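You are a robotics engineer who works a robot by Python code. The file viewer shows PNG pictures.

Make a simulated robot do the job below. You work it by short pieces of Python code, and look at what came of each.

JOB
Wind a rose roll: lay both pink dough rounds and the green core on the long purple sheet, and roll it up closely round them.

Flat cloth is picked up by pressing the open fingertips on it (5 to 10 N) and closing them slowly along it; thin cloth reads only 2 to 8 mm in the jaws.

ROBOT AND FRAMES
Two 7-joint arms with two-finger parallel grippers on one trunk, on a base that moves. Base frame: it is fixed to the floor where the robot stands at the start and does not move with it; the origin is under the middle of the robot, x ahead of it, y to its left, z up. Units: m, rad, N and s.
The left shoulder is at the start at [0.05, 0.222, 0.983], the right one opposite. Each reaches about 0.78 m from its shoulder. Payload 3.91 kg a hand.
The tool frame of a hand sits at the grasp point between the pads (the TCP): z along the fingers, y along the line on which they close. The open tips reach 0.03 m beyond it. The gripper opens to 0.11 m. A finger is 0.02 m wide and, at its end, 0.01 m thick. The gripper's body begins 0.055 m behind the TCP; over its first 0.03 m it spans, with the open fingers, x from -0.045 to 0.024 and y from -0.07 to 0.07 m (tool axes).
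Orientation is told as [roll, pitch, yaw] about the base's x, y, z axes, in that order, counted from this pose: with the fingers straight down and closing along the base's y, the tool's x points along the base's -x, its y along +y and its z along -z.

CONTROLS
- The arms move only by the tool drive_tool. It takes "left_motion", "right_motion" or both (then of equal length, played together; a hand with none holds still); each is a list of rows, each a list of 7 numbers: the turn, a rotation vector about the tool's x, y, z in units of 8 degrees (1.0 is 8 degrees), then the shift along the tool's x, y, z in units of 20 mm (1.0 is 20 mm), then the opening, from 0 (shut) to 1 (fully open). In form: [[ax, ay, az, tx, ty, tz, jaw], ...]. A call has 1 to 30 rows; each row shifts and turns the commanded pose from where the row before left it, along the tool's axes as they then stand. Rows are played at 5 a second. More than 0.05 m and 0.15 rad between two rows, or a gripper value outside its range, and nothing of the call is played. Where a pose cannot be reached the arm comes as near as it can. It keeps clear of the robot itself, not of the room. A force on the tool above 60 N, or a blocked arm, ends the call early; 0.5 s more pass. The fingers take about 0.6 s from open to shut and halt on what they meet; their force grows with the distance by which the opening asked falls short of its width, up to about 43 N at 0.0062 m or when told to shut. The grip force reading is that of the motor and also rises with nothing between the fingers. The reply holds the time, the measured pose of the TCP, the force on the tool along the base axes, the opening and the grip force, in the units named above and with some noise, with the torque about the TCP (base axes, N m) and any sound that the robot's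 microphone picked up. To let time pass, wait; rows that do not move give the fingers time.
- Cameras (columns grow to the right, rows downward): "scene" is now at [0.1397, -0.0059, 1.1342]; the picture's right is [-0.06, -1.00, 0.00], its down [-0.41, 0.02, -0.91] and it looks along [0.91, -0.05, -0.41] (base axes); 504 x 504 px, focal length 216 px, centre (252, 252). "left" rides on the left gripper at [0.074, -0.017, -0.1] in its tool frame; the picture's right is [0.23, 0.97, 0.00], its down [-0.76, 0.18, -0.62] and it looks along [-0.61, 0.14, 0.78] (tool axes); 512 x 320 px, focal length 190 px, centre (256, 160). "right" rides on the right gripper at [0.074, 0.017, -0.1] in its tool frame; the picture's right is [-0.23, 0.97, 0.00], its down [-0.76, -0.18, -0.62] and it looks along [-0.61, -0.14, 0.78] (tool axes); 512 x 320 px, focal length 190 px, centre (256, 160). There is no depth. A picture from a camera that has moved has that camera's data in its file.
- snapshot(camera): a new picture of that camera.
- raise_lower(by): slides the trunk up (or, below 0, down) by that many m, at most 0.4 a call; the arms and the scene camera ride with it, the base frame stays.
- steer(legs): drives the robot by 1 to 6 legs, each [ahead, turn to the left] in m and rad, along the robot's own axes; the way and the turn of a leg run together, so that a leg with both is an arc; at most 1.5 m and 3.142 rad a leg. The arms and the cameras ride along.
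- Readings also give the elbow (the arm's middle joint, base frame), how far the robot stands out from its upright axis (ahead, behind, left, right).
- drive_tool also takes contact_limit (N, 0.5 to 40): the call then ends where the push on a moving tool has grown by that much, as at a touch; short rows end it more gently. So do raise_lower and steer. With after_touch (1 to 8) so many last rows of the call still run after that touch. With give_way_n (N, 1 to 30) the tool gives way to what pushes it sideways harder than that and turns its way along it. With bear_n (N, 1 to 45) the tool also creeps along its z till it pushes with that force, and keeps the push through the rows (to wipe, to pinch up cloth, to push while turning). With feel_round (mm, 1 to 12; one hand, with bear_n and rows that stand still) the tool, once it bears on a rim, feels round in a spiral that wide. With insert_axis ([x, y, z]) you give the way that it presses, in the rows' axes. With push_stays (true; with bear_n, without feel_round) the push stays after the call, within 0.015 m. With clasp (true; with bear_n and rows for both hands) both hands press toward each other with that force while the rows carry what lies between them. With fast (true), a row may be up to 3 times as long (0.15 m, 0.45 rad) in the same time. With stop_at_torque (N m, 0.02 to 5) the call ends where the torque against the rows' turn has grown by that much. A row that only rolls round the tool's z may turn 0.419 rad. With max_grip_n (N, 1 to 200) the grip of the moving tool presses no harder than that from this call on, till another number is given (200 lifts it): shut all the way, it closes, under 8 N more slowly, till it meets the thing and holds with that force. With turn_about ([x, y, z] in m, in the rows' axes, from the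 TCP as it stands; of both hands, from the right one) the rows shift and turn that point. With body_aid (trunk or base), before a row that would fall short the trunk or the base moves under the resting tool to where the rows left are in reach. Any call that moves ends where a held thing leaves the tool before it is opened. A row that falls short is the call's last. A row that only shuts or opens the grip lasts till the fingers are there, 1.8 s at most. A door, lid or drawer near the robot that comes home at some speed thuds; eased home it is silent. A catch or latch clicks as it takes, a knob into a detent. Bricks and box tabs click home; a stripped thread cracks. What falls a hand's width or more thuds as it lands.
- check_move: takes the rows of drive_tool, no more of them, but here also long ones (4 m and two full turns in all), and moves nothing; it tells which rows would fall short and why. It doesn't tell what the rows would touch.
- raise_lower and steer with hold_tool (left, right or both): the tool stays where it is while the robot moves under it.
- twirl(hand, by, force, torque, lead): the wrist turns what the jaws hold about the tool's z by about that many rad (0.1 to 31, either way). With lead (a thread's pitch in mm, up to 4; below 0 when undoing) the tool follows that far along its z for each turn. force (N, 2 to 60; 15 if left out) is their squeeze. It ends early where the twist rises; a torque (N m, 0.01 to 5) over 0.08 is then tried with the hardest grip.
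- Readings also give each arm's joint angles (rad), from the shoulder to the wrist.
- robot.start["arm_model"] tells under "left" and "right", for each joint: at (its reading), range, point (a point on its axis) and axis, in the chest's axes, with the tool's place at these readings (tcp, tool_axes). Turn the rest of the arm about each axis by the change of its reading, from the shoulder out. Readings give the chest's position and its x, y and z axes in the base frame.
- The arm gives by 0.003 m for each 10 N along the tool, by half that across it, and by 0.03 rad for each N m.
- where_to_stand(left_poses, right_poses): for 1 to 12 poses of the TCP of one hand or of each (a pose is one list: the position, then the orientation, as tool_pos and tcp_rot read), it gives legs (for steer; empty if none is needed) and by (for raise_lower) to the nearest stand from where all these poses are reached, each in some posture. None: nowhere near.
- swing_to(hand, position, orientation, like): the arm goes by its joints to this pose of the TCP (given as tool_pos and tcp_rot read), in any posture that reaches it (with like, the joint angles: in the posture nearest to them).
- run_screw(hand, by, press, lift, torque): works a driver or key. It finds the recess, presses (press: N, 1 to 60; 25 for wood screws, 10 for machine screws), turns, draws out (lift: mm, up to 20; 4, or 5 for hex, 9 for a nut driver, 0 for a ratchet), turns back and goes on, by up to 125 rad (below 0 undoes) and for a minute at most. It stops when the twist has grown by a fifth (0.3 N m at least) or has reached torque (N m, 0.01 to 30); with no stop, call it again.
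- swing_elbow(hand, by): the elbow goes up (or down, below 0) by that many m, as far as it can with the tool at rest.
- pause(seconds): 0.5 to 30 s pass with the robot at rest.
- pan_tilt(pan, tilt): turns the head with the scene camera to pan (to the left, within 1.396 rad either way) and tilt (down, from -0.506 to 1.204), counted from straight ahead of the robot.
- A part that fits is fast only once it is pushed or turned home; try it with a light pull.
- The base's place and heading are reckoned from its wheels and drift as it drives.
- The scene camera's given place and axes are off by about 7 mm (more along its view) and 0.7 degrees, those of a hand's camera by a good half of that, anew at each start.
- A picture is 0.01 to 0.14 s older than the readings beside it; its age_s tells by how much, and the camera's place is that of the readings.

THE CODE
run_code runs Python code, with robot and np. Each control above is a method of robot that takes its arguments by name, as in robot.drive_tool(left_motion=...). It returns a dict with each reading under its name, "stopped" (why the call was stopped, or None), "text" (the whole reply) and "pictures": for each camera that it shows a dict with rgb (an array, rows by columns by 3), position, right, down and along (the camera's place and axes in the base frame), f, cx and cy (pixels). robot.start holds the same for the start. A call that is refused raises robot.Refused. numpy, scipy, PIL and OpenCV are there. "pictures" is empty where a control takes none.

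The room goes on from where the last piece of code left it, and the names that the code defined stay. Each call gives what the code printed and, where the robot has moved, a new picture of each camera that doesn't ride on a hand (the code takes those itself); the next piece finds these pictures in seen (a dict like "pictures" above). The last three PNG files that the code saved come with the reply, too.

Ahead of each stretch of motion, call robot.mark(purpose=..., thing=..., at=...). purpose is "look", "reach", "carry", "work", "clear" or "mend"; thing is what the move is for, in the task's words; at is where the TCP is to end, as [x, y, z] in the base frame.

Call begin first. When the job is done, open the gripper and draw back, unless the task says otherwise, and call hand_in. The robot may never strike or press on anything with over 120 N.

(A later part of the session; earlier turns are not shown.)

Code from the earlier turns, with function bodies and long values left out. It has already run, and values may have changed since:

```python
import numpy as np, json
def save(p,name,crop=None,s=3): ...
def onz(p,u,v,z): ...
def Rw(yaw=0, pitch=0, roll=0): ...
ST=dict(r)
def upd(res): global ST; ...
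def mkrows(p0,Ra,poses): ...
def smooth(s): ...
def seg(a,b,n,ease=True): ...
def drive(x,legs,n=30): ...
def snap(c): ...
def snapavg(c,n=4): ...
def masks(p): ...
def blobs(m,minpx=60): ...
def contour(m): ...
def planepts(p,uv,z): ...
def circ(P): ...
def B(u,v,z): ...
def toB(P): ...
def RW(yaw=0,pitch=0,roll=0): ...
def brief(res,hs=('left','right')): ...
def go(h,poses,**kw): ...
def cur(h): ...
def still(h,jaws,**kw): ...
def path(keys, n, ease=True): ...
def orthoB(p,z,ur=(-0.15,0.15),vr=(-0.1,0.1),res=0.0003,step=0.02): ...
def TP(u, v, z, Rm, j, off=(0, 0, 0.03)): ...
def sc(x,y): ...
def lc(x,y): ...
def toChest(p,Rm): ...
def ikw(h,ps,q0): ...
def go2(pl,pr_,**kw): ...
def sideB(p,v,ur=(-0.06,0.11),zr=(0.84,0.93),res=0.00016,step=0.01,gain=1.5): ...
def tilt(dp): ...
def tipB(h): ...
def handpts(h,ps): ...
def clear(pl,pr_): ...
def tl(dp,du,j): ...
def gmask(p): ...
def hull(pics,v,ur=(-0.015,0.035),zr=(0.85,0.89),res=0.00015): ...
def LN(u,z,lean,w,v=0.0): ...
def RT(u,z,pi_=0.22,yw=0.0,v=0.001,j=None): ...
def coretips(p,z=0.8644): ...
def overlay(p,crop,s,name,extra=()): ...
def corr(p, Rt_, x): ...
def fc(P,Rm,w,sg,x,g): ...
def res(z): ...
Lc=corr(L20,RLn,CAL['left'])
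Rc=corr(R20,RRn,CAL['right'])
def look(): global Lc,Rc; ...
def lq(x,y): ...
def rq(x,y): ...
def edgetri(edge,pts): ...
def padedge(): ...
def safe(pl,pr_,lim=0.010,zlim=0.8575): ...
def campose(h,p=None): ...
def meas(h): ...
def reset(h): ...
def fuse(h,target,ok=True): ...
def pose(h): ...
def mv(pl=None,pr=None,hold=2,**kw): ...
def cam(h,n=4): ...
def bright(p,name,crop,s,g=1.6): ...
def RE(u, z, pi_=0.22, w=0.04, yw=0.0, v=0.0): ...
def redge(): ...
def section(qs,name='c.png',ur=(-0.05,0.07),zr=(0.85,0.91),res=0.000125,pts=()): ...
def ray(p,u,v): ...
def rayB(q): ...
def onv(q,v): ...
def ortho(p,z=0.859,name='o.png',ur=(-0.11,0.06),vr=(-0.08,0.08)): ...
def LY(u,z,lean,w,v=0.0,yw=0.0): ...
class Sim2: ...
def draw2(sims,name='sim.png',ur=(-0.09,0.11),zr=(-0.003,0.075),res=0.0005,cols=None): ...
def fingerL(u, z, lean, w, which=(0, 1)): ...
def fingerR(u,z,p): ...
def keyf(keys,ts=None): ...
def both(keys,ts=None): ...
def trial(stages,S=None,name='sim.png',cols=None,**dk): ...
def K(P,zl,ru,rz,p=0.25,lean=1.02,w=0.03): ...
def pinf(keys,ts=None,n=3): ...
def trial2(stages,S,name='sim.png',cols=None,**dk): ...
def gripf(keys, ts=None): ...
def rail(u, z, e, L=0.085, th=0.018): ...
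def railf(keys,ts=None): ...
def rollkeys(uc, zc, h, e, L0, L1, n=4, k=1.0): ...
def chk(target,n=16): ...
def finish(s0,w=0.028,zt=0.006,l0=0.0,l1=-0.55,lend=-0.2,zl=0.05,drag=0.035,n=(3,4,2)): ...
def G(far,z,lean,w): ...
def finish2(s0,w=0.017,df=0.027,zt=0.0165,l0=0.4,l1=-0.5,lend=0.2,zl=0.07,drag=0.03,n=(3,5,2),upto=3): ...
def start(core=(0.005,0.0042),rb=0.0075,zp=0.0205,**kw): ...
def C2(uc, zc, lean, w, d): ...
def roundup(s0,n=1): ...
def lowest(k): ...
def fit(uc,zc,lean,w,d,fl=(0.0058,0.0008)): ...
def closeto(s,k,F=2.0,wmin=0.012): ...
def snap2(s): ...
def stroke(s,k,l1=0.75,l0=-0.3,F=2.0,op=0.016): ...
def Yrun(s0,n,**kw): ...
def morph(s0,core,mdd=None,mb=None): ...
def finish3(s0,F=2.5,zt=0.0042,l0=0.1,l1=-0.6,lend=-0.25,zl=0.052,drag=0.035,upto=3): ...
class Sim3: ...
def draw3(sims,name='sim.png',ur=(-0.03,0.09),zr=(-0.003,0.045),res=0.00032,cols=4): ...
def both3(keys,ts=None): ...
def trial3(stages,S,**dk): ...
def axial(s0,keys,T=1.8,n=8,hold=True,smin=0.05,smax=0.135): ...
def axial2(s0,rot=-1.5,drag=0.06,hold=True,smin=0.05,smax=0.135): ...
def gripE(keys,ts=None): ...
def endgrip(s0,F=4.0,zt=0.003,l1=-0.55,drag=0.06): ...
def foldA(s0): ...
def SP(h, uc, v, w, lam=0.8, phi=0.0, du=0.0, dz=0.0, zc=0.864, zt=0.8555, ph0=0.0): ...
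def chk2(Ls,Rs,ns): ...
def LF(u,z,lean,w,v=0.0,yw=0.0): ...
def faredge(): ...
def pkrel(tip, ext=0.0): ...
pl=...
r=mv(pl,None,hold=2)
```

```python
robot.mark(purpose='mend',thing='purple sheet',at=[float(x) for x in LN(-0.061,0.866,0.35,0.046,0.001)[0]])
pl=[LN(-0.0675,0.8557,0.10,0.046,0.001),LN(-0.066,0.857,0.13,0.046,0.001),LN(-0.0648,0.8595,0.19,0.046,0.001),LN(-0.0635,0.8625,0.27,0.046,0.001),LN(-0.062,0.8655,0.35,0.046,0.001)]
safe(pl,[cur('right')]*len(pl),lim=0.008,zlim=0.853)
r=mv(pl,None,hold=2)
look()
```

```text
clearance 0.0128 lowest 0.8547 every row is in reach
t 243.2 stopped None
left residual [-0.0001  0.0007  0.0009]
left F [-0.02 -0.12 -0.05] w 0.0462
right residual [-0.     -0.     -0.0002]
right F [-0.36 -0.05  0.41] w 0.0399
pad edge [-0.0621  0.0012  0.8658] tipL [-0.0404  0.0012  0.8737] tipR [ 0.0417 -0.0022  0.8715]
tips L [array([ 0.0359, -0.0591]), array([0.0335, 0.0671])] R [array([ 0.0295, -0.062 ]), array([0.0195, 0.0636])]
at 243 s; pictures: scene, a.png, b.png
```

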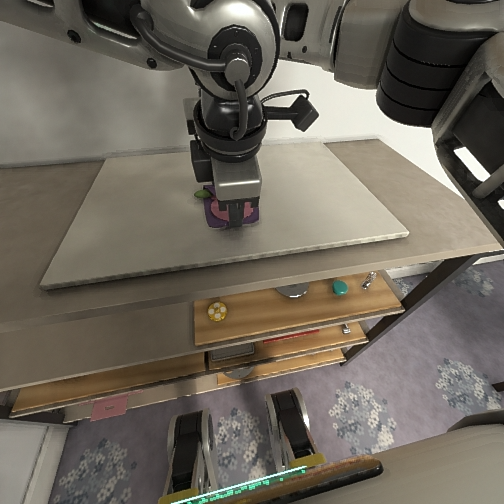

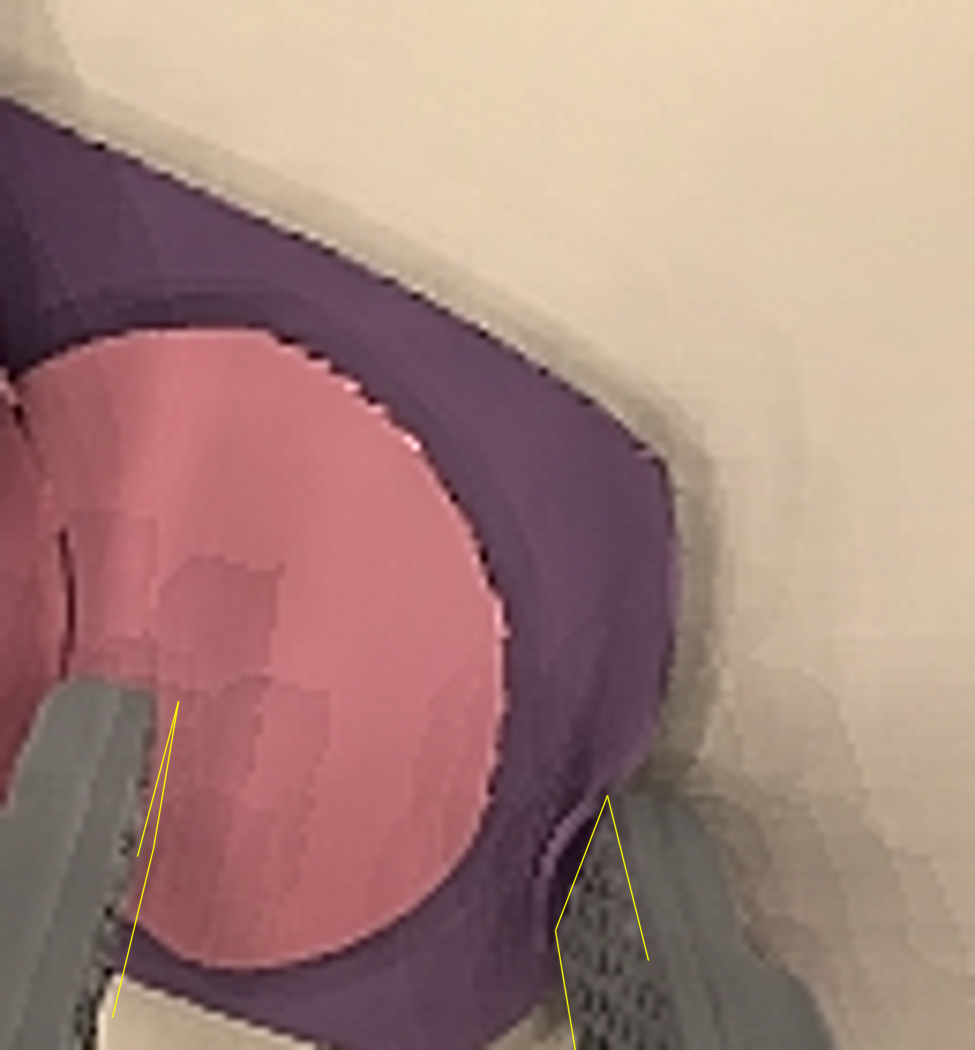

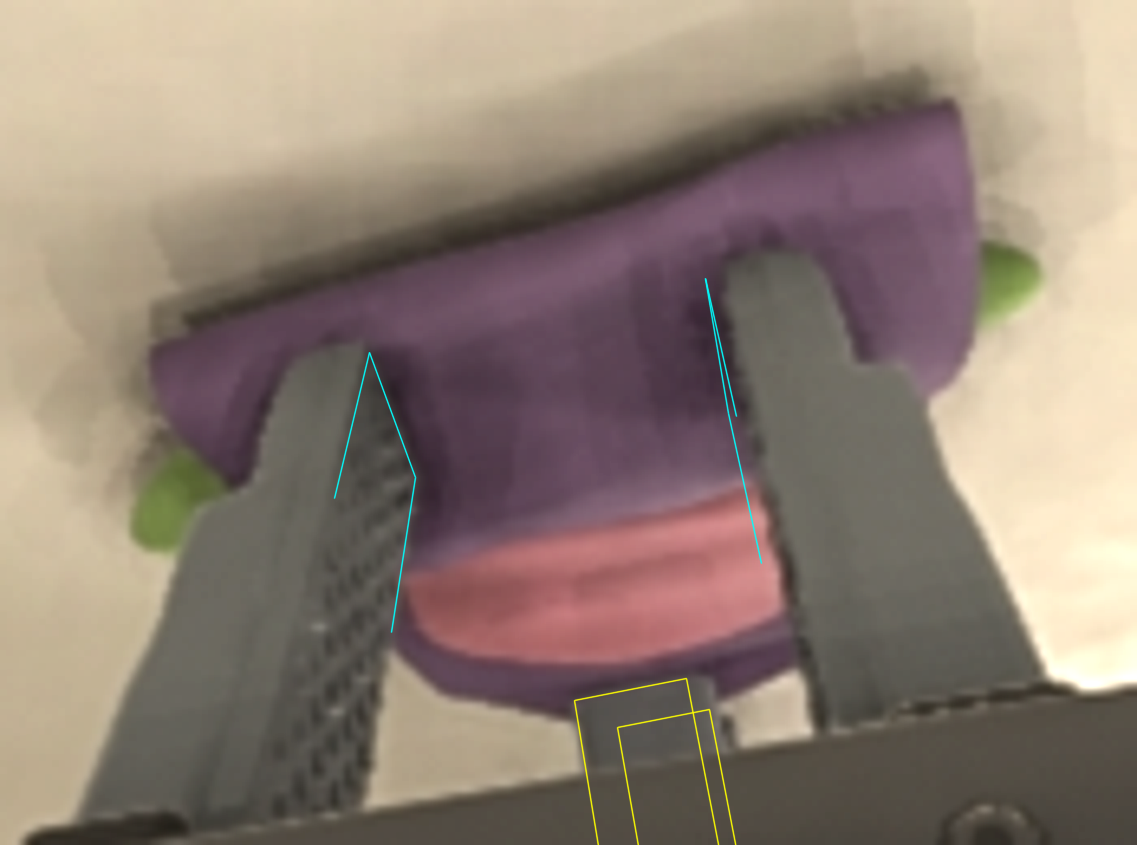

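```python
robot.mark(purpose='mend',thing='purple sheet',at=[float(x) for x in LN(-0.056,0.8652,0.98,0.026,0.001)[0]])
pl=[LN(-0.0618,0.8658,0.47,0.042,0.001),LN(-0.0615,0.8657,0.61,0.038,0.001),LN(-0.0612,0.8655,0.75,0.034,0.001),LN(-0.0608,0.8653,0.88,0.030,0.001),LN(-0.060,0.8651,0.98,0.026,0.001),LN(-0.0575,0.865,1.0,0.026,0.001)]
safe(pl,[cur('right')]*len(pl),lim=0.008,zlim=0.8555)
r=mv(pl,None,hold=2)
look()
```

```text
clearance 0.0476 lowest 0.8566 every row is in reach
t 244.9 stopped None
left residual [-0.0021 -0.0016 -0.0016]
left F [-2.15  0.08  2.54] w 0.028
right residual [-0.0003 -0.      0.0001]
right F [-0.06 -0.01  0.44] w 0.0399
pad edge [-0.0587  0.0005  0.8637] tipL [-0.0511  0.0005  0.8755] tipR [ 0.0416 -0.0022  0.8715]
tips L [array([ 0.0402, -0.0594]), array([0.0469, 0.0647])] R [array([ 0.0303, -0.0619]), array([0.0201, 0.0636])]
at 245 s; pictures: scene, a.png, b.png
```

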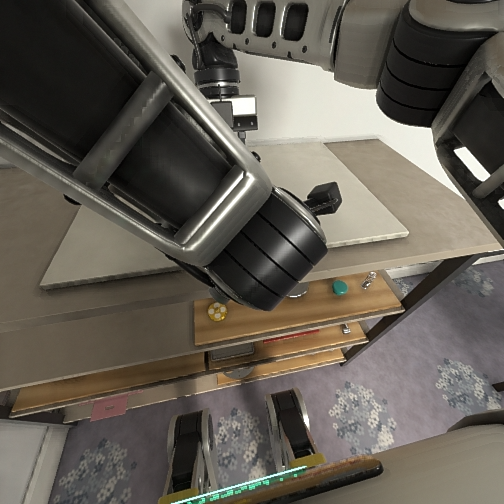

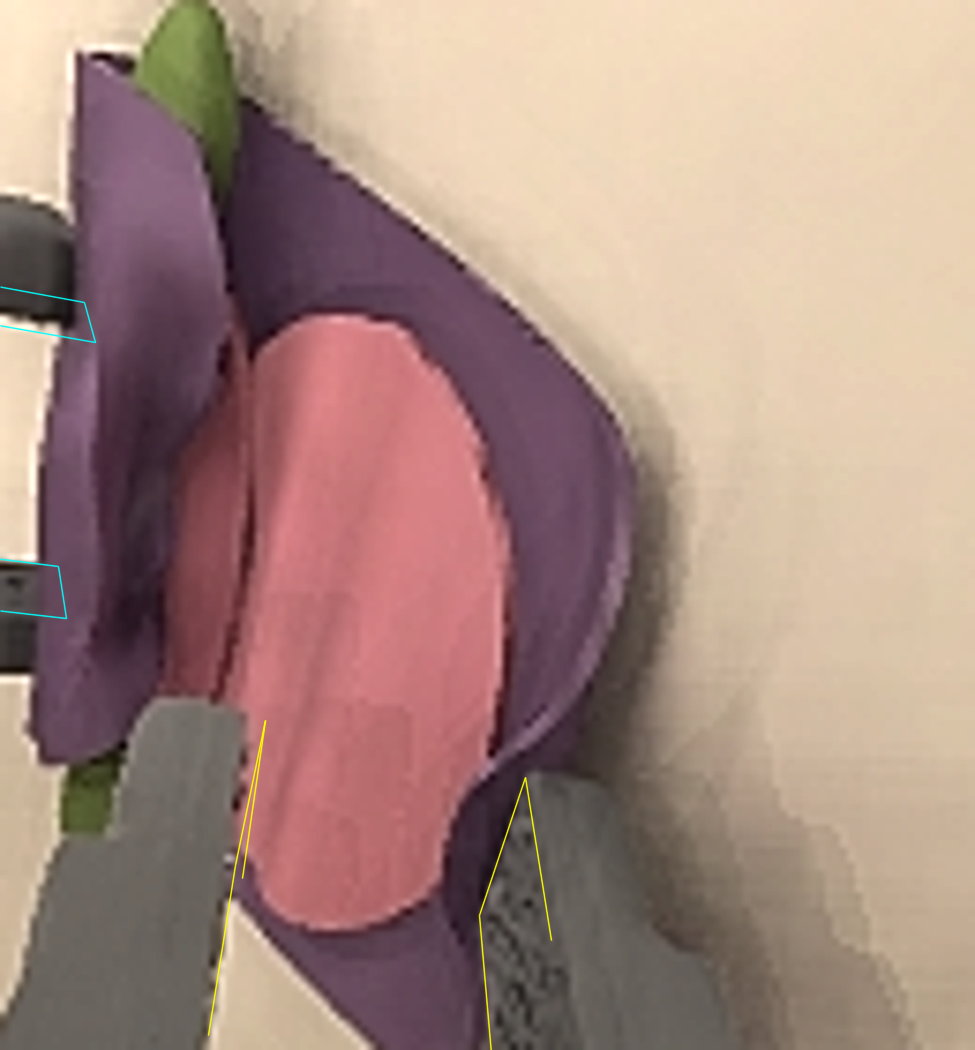

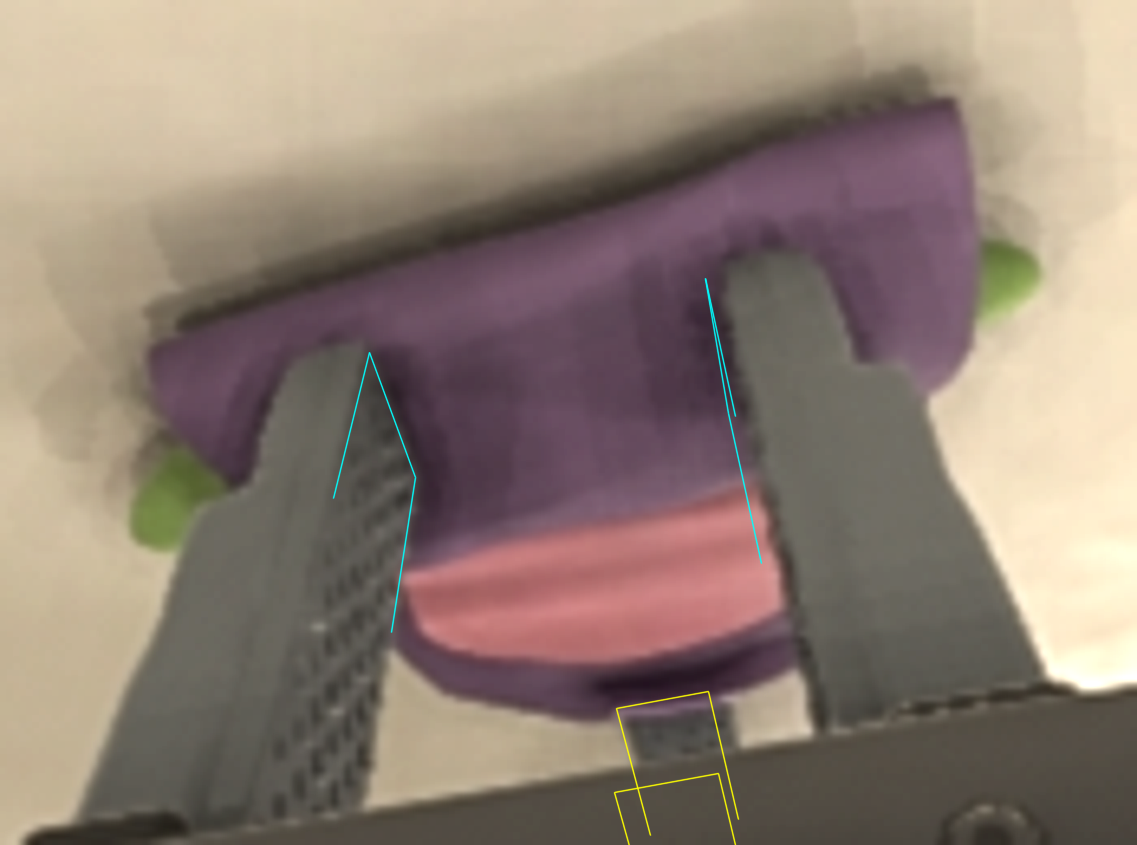

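```python
edgetri([(560,715),(530,745),(500,765),(470,800),(450,840),(445,880),(455,930),(475,980)],[(560,714),(600,720),(640,716),(680,708),(720,697),(760,684)])
print(padedge(),faredge(),ST['left_width'],ST['left_gripper_force'])
bright(Lc,'d.png',(250,100,310,165),14,2.0)
```

```text
(560, 714) [-0.0591  0.0198  0.8618] [0.0009, 0.0009]
(600, 720) [-0.0587  0.0127  0.8655] [0.0, 0.0]
(640, 716) [-0.0557  0.0047  0.8678] [0.0, 0.0]
(680, 708) [-0.0556 -0.0029  0.8677] [0.0, 0.0]
(720, 697) [-0.0579 -0.0105  0.8658] [0.0, 0.0]
(760, 684) [-0.0606 -0.0176  0.8636] [0.0007, 0.0007]
[-0.0587  0.0005  0.8637] [-0.0436  0.0005  0.8872] 0.028 0.0
at 245 s; pictures: d.png
```

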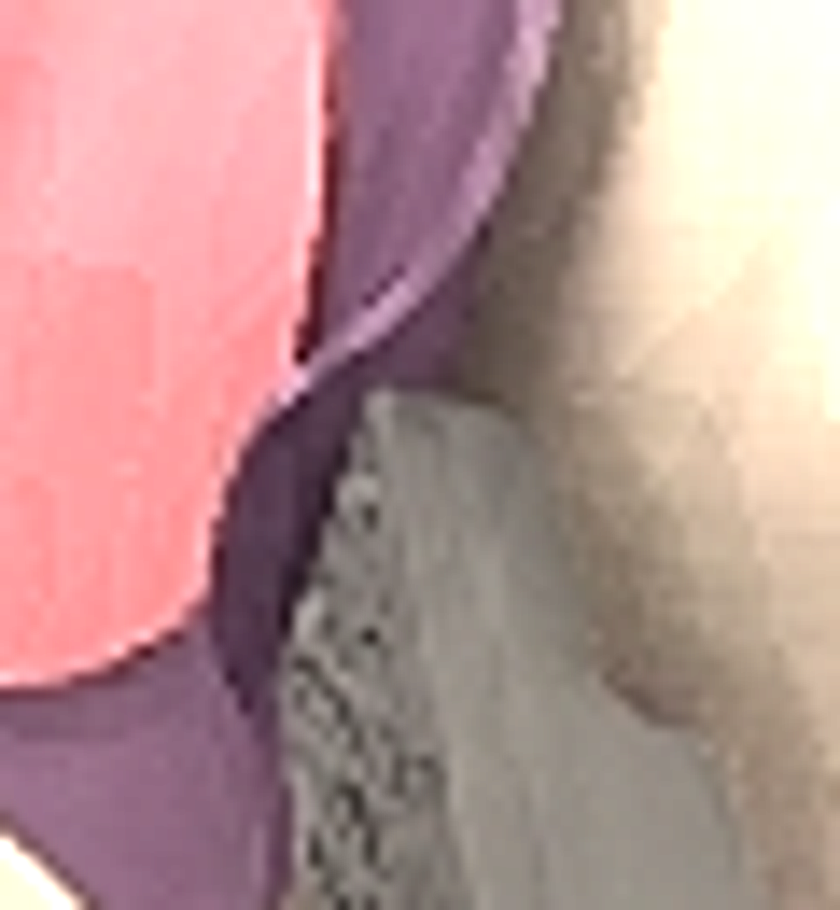

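```python
robot.mark(purpose='mend',thing='purple sheet',at=[float(x) for x in LN(-0.062,0.8582,0.25,0.016,0.001)[0]])
pl=[LN(-0.0592,0.8642,0.88,0.028,0.001),LN(-0.0602,0.8630,0.74,0.024,0.001),LN(-0.0612,0.8617,0.60,0.024,0.001),LN(-0.062,0.8604,0.46,0.020,0.001),LN(-0.0624,0.8591,0.33,0.020,0.001),LN(-0.0624,0.8582,0.25,0.016,0.001)]
safe(pl,[cur('right')]*len(pl),lim=0.008,zlim=0.8545)
r=mv(pl,None,hold=2)
look()
```

```text
clearance 0.0367 lowest 0.8557 every row is in reach
t 246.9 stopped None
left residual [ 0.0018  0.001  -0.0008]
left F [-0.15 -0.52  1.41] w 0.016
right residual [-0.     -0.0001 -0.    ]
right F [ 0.08 -0.1   0.4 ] w 0.0399
pad edge [-0.0618  0.0013  0.8579] tipL [-0.0541  0.0013  0.8599] tipR [ 0.0416 -0.0022  0.8715]
tips L [array([ 0.035 , -0.0602]), array([0.0307, 0.0674])] R [array([ 0.0303, -0.0619]), array([0.0197, 0.0638])]
at 247 s; pictures: scene, a.png, b.png
```

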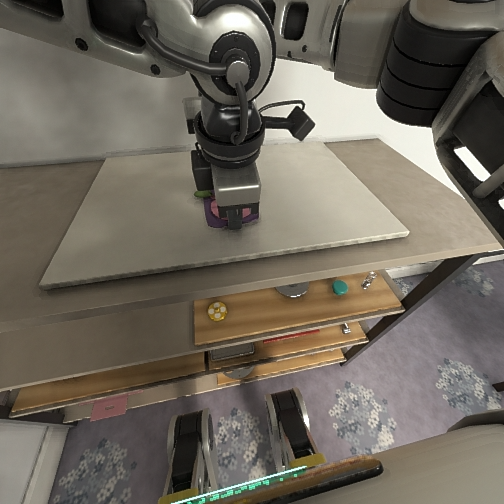

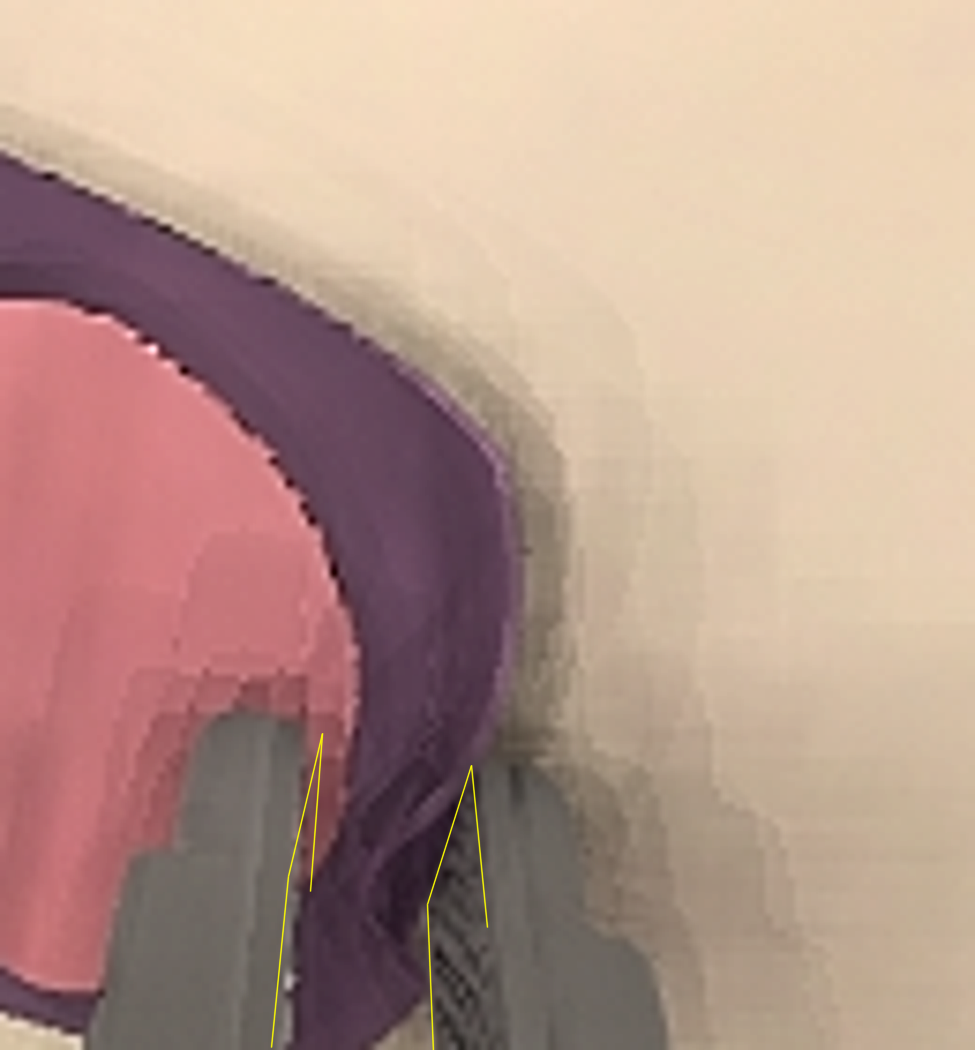

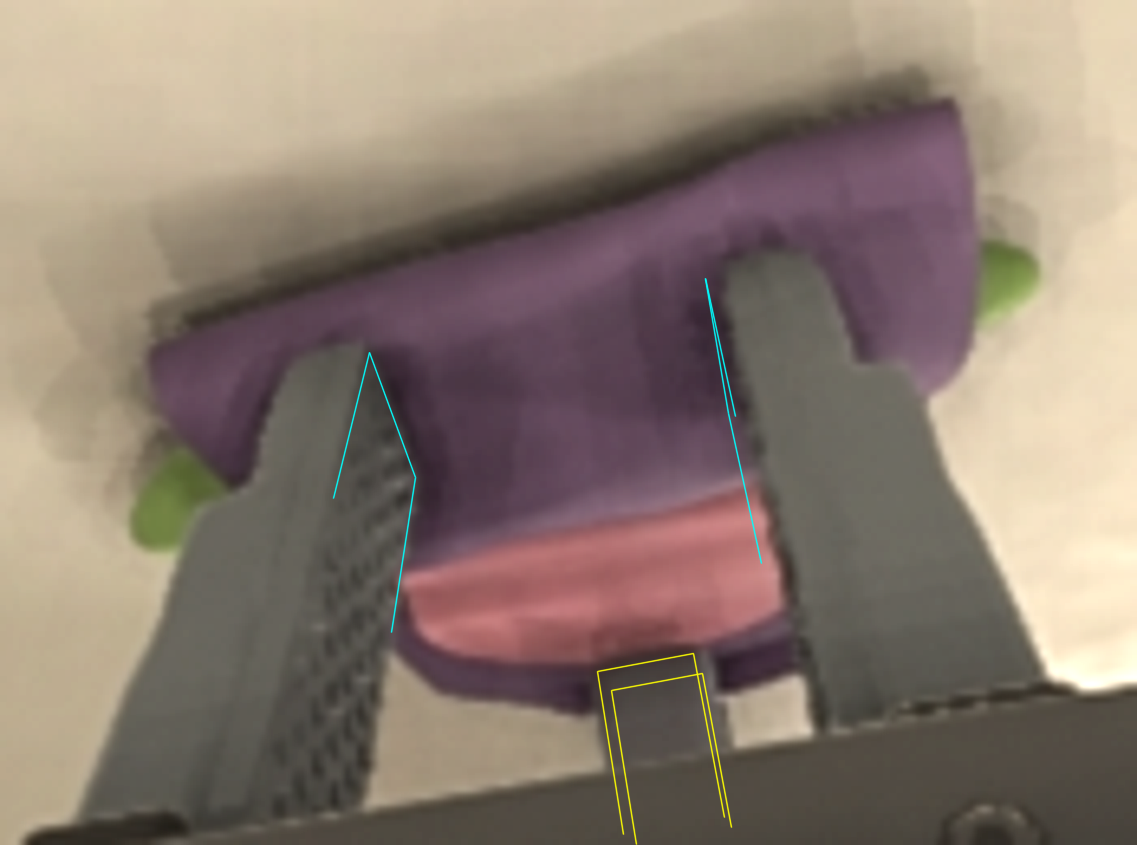

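```python
robot.mark(purpose='reach',thing='purple sheet',at=[float(x) for x in LN(-0.0612,0.8586,0.2,0.001,0.001)[0]])
pl=[LN(-0.0618,0.8586,0.23,0.0125,0.001),LN(-0.0616,0.8587,0.21,0.009,0.001),LN(-0.0614,0.8587,0.2,0.0055,0.001),LN(-0.0612,0.8586,0.2,0.0005,0.001)]
r=mv(pl,None,hold=3,max_grip_n=10);print(faredge(),r['left_gripper_force'])
look()
```

```text
t 248.6 stopped None
left residual [ 0.0008 -0.0005  0.0007]
left F [-0.07  0.55  1.05] w 0.002
right residual [ 0.     -0.0001 -0.0001]
right F [ 0.15 -0.    0.48] w 0.0399
pad edge [-0.0617  0.0008  0.8587] tipL [-0.0607  0.0008  0.8589] tipR [ 0.0416 -0.0022  0.8715]
[-0.0597  0.0008  0.8591] 9.7
tips L [array([ 0.0355, -0.0601]), array([0.0317, 0.0676])] R [array([ 0.0296, -0.0619]), array([0.0203, 0.0636])]
at 249 s; pictures: scene, a.png, b.png
```

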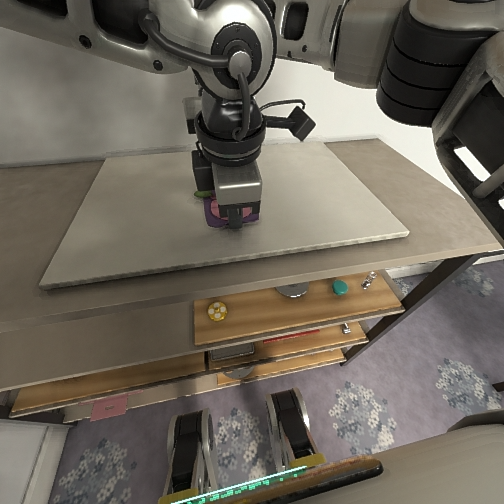

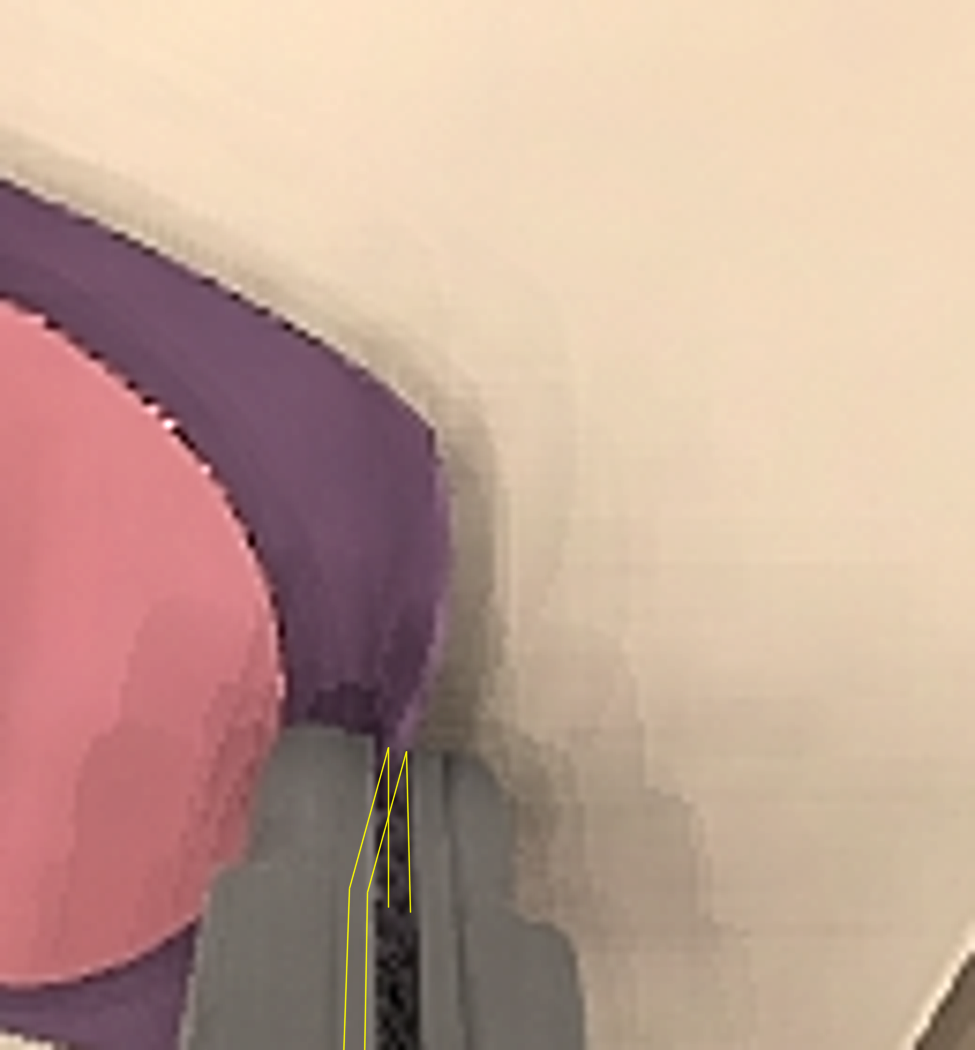

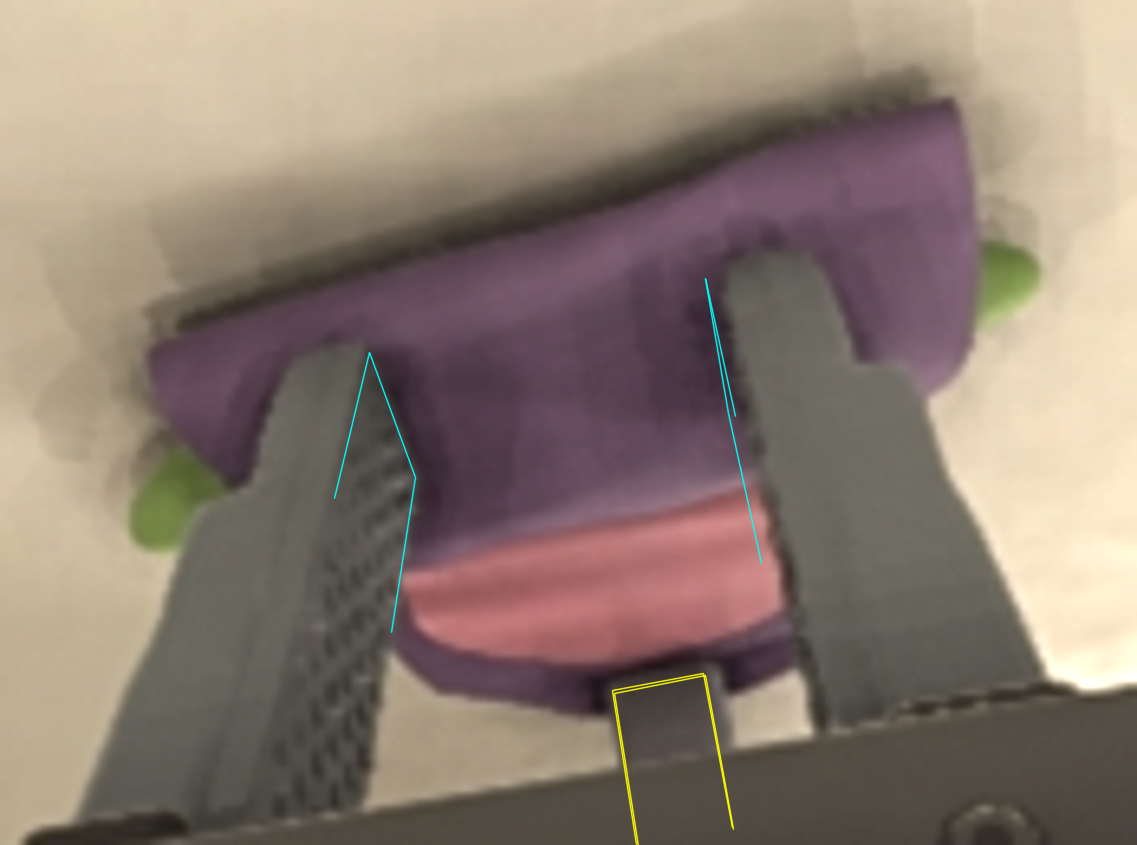

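```python
JL=0.0005
robot.mark(purpose='reach',thing='green core',at=[float(x) for x in RE(0.02,0.886,0.25,0.11,0,0.002)[0]])
pl=path([cur('left'),LN(-0.0625,0.865,0.4,JL,0.001),LN(-0.0625,0.873,0.72,JL,0.001)],6)
pr=path([cur('right'),RE(0.0335,0.880,0.31,0.04,-0.02,-0.001),RE(0.028,0.887,0.28,0.07,-0.01,0.001),RE(0.018,0.886,0.24,0.11,0,0.002)],6)
pr=[(p,R_,j) for (p,R_,_),j in zip(pr,np.array([0.04,0.04,0.04,0.06,0.09,0.11])/0.11)]
safe(pl,pr,lim=0.008,zlim=0.8555)
r=mv(pl,pr,hold=2)
look();save(Rc,'r.png',crop=(140,50,380,200),s=5)
```

```text
clearance 0.0435 lowest 0.8581 every row is in reach
t 250.4 stopped None
left residual [-0.0002  0.0018 -0.0009]
left F [ 0.19 -0.1   0.  ] w 0.002
right residual [ 0.0015  0.0012 -0.0003]
right F [0.25 0.07 0.01] w 0.1098
pad edge [-0.0631  0.0016  0.8722] tipL [-0.0624  0.0016  0.8729] tipR [0.0272 0.0024 0.8838]
tips L [array([ 0.0391, -0.0591]), array([0.0371, 0.0676])] R [array([ 0.0302, -0.062 ]), array([0.0221, 0.062 ])]
at 250 s; pictures: scene, a.png, b.png, r.png
```

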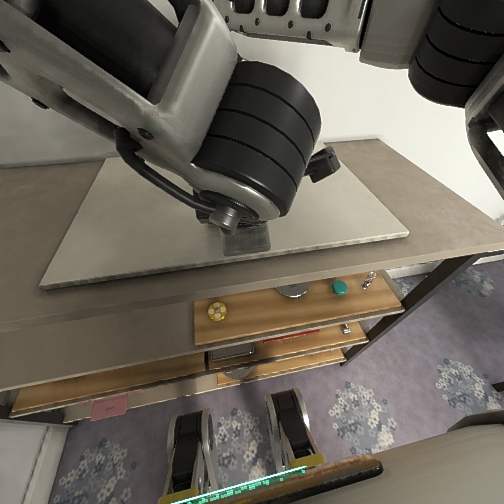

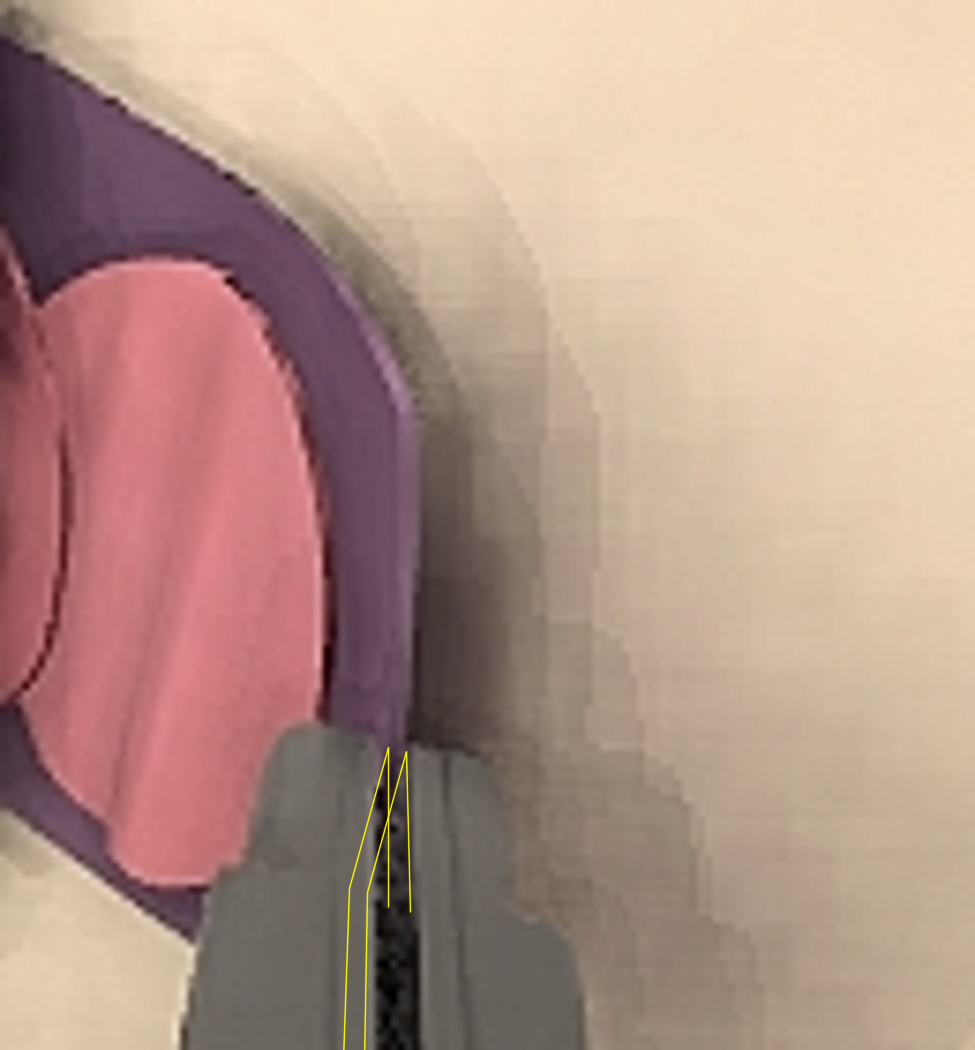

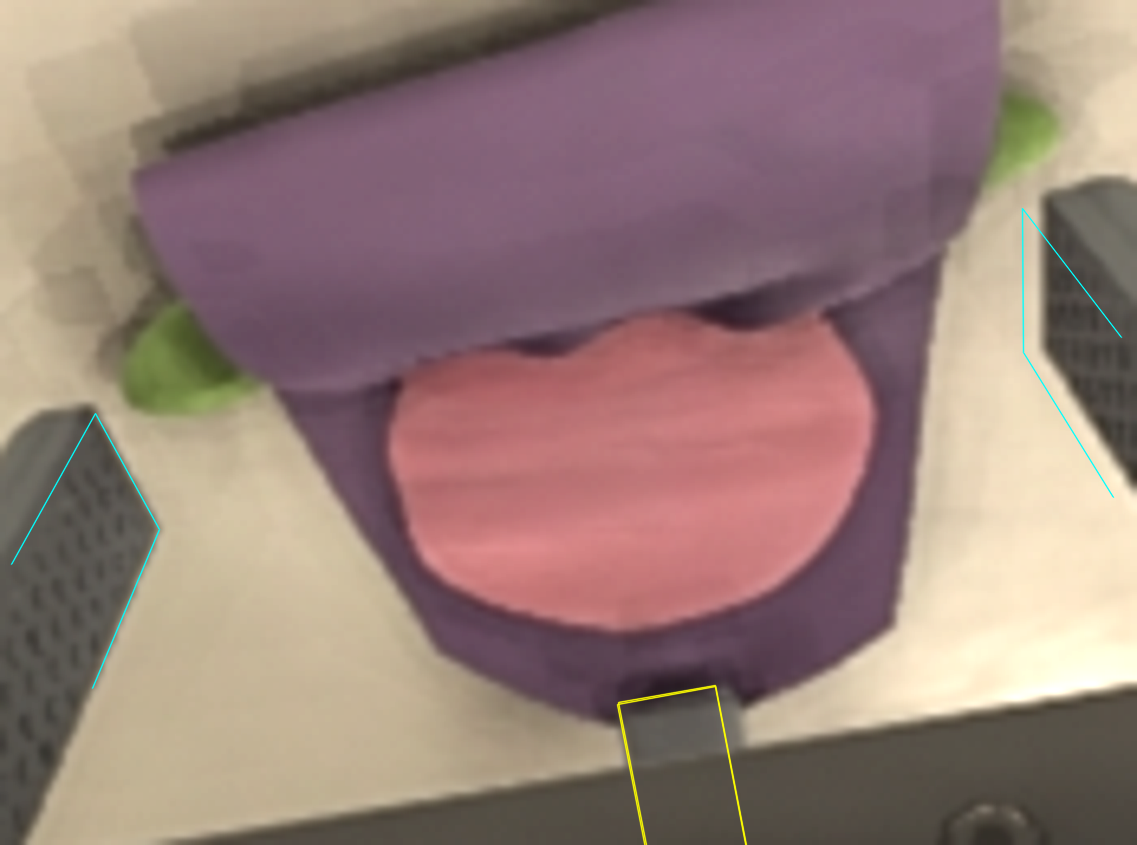

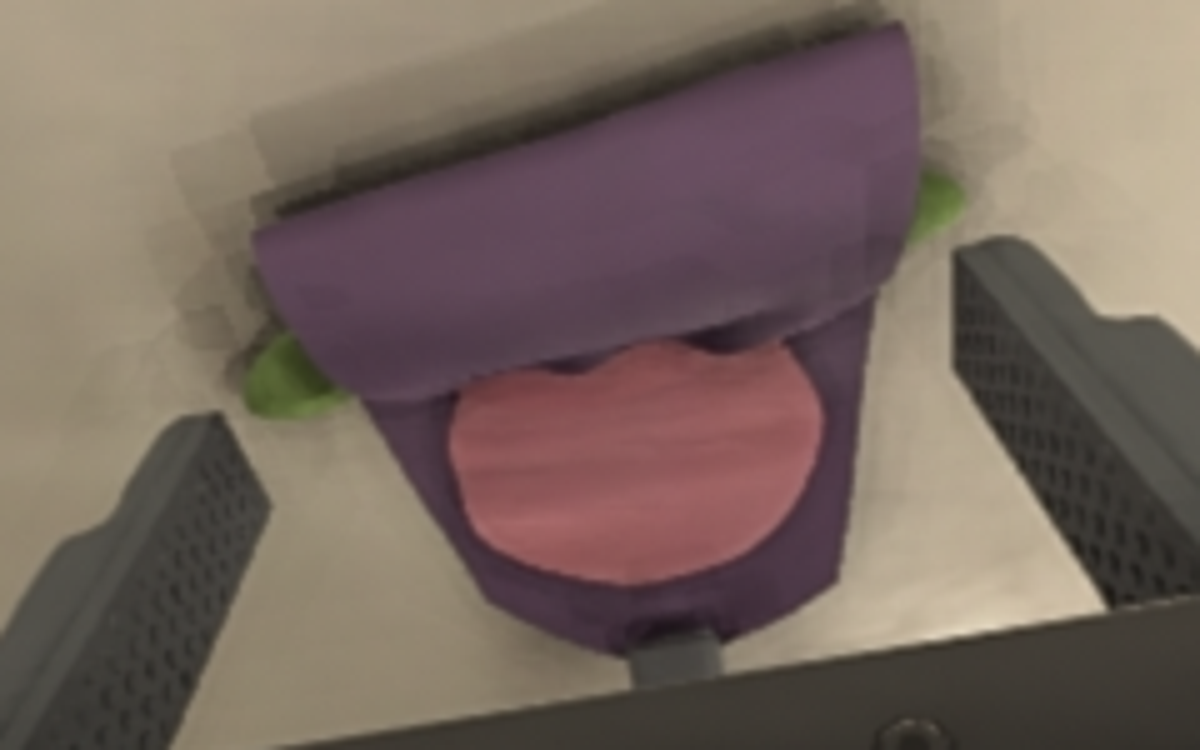

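```python
ortho(Rc,z=0.8635,name='o.png',ur=(-0.03,0.08),vr=(-0.08,0.08))
for nm,xy,z in[('floor R',(943,255),0.856),('floor R2',(930,400),0.856),('floor L',(275,392),0.856),('floor L2',(340,495),0.856),('finger R far',(1046,197),redge()[2]-0.0043),('finger L far',(93,406),redge()[2]-0.0043),('back L',(133,177),0.864),('top L',(200,320),0.872),('top R',(998,100),0.872)]:
    print(nm,toB(onz(*rq(*xy),z)))
print(redge())
bright(Lc,'l.png',(130,0,300,180),6,1.5)
```

```text
floor R [ 0.0099 -0.0508  0.856 ]
floor R2 [-0.0181 -0.0493  0.856 ]
floor L [0.0116 0.0468 0.856 ]
floor L2 [-0.0124  0.0458  0.856 ]
finger R far [ 0.0367 -0.055   0.8816]
finger L far [0.0371 0.057  0.8816]
back L [0.0545 0.0454 0.864 ]
top L [0.0387 0.0436 0.872 ]
top R [ 0.0433 -0.0522  0.872 ]
[0.0185 0.0024 0.8859]
at 250 s; pictures: o.png, l.png
```

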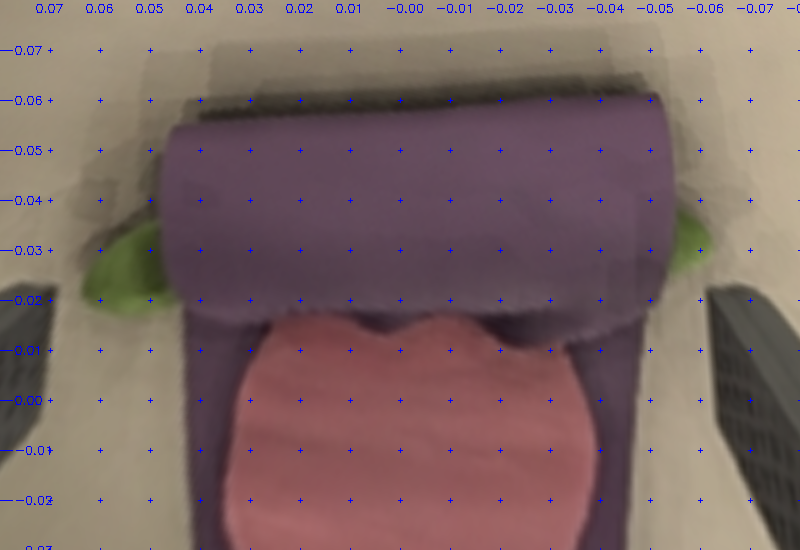

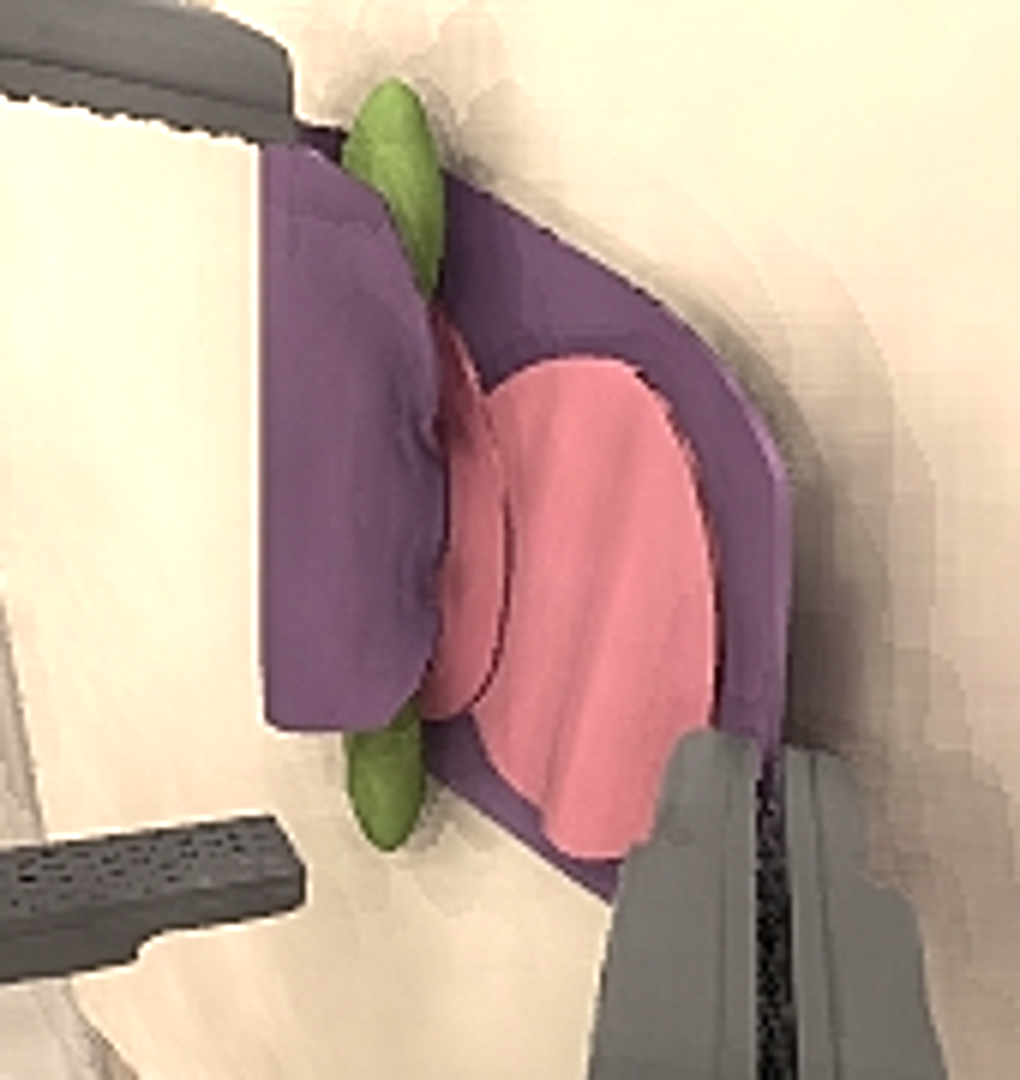

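```python
robot.mark(purpose='work',thing='green core',at=[float(x) for x in RE(-0.006,0.8595,0.1,0.105,0,0.0005)[0]])
pr=path([cur('right'),RE(0.002,0.879,0.17,0.105,0,0.001),RE(-0.006,0.868,0.11,0.105,0,0.0005),RE(-0.006,0.8595,0.1,0.105,0,0.0005)],6)
pr=[(p,R_,0.105/0.11) for p,R_,_ in pr];pr+=[pr[-1]]*5
a=LN(-0.063,0.8725,0.72,JL,0.0012)
pl=[a]*5+seg(a,LN(-0.083,0.870,0.85,JL,0.0012),6)
safe(pl,pr,lim=0.008,zlim=0.8555)
r=mv(pl,pr,hold=2)
look();ortho(Rc,z=0.8635,name='o.png',ur=(-0.04,0.07),vr=(-0.08,0.08));bright(Lc,'l.png',(130,0,300,180),6,1.4)
```

```text
clearance 0.0362 lowest 0.8576 every row is in reach
t 253.1 stopped None
left residual [ 0.0008 -0.001   0.0007]
left F [ 0.63  0.2  -0.19] w 0.002
right residual [ 0.0005  0.0004 -0.0008]
right F [-0.26 -0.36  0.14] w 0.1044
pad edge [-0.0832  0.0009  0.8697] tipL [-0.0826  0.0009  0.8704] tipR [0.0031 0.0007 0.8584]
tips L [array([ 0.0183, -0.0474]), array([0.0336, 0.0629])] R [array([ 0.0214, -0.0631]), array([0.0187, 0.0599])]
at 253 s; pictures: scene, b.png, o.png, l.png
```

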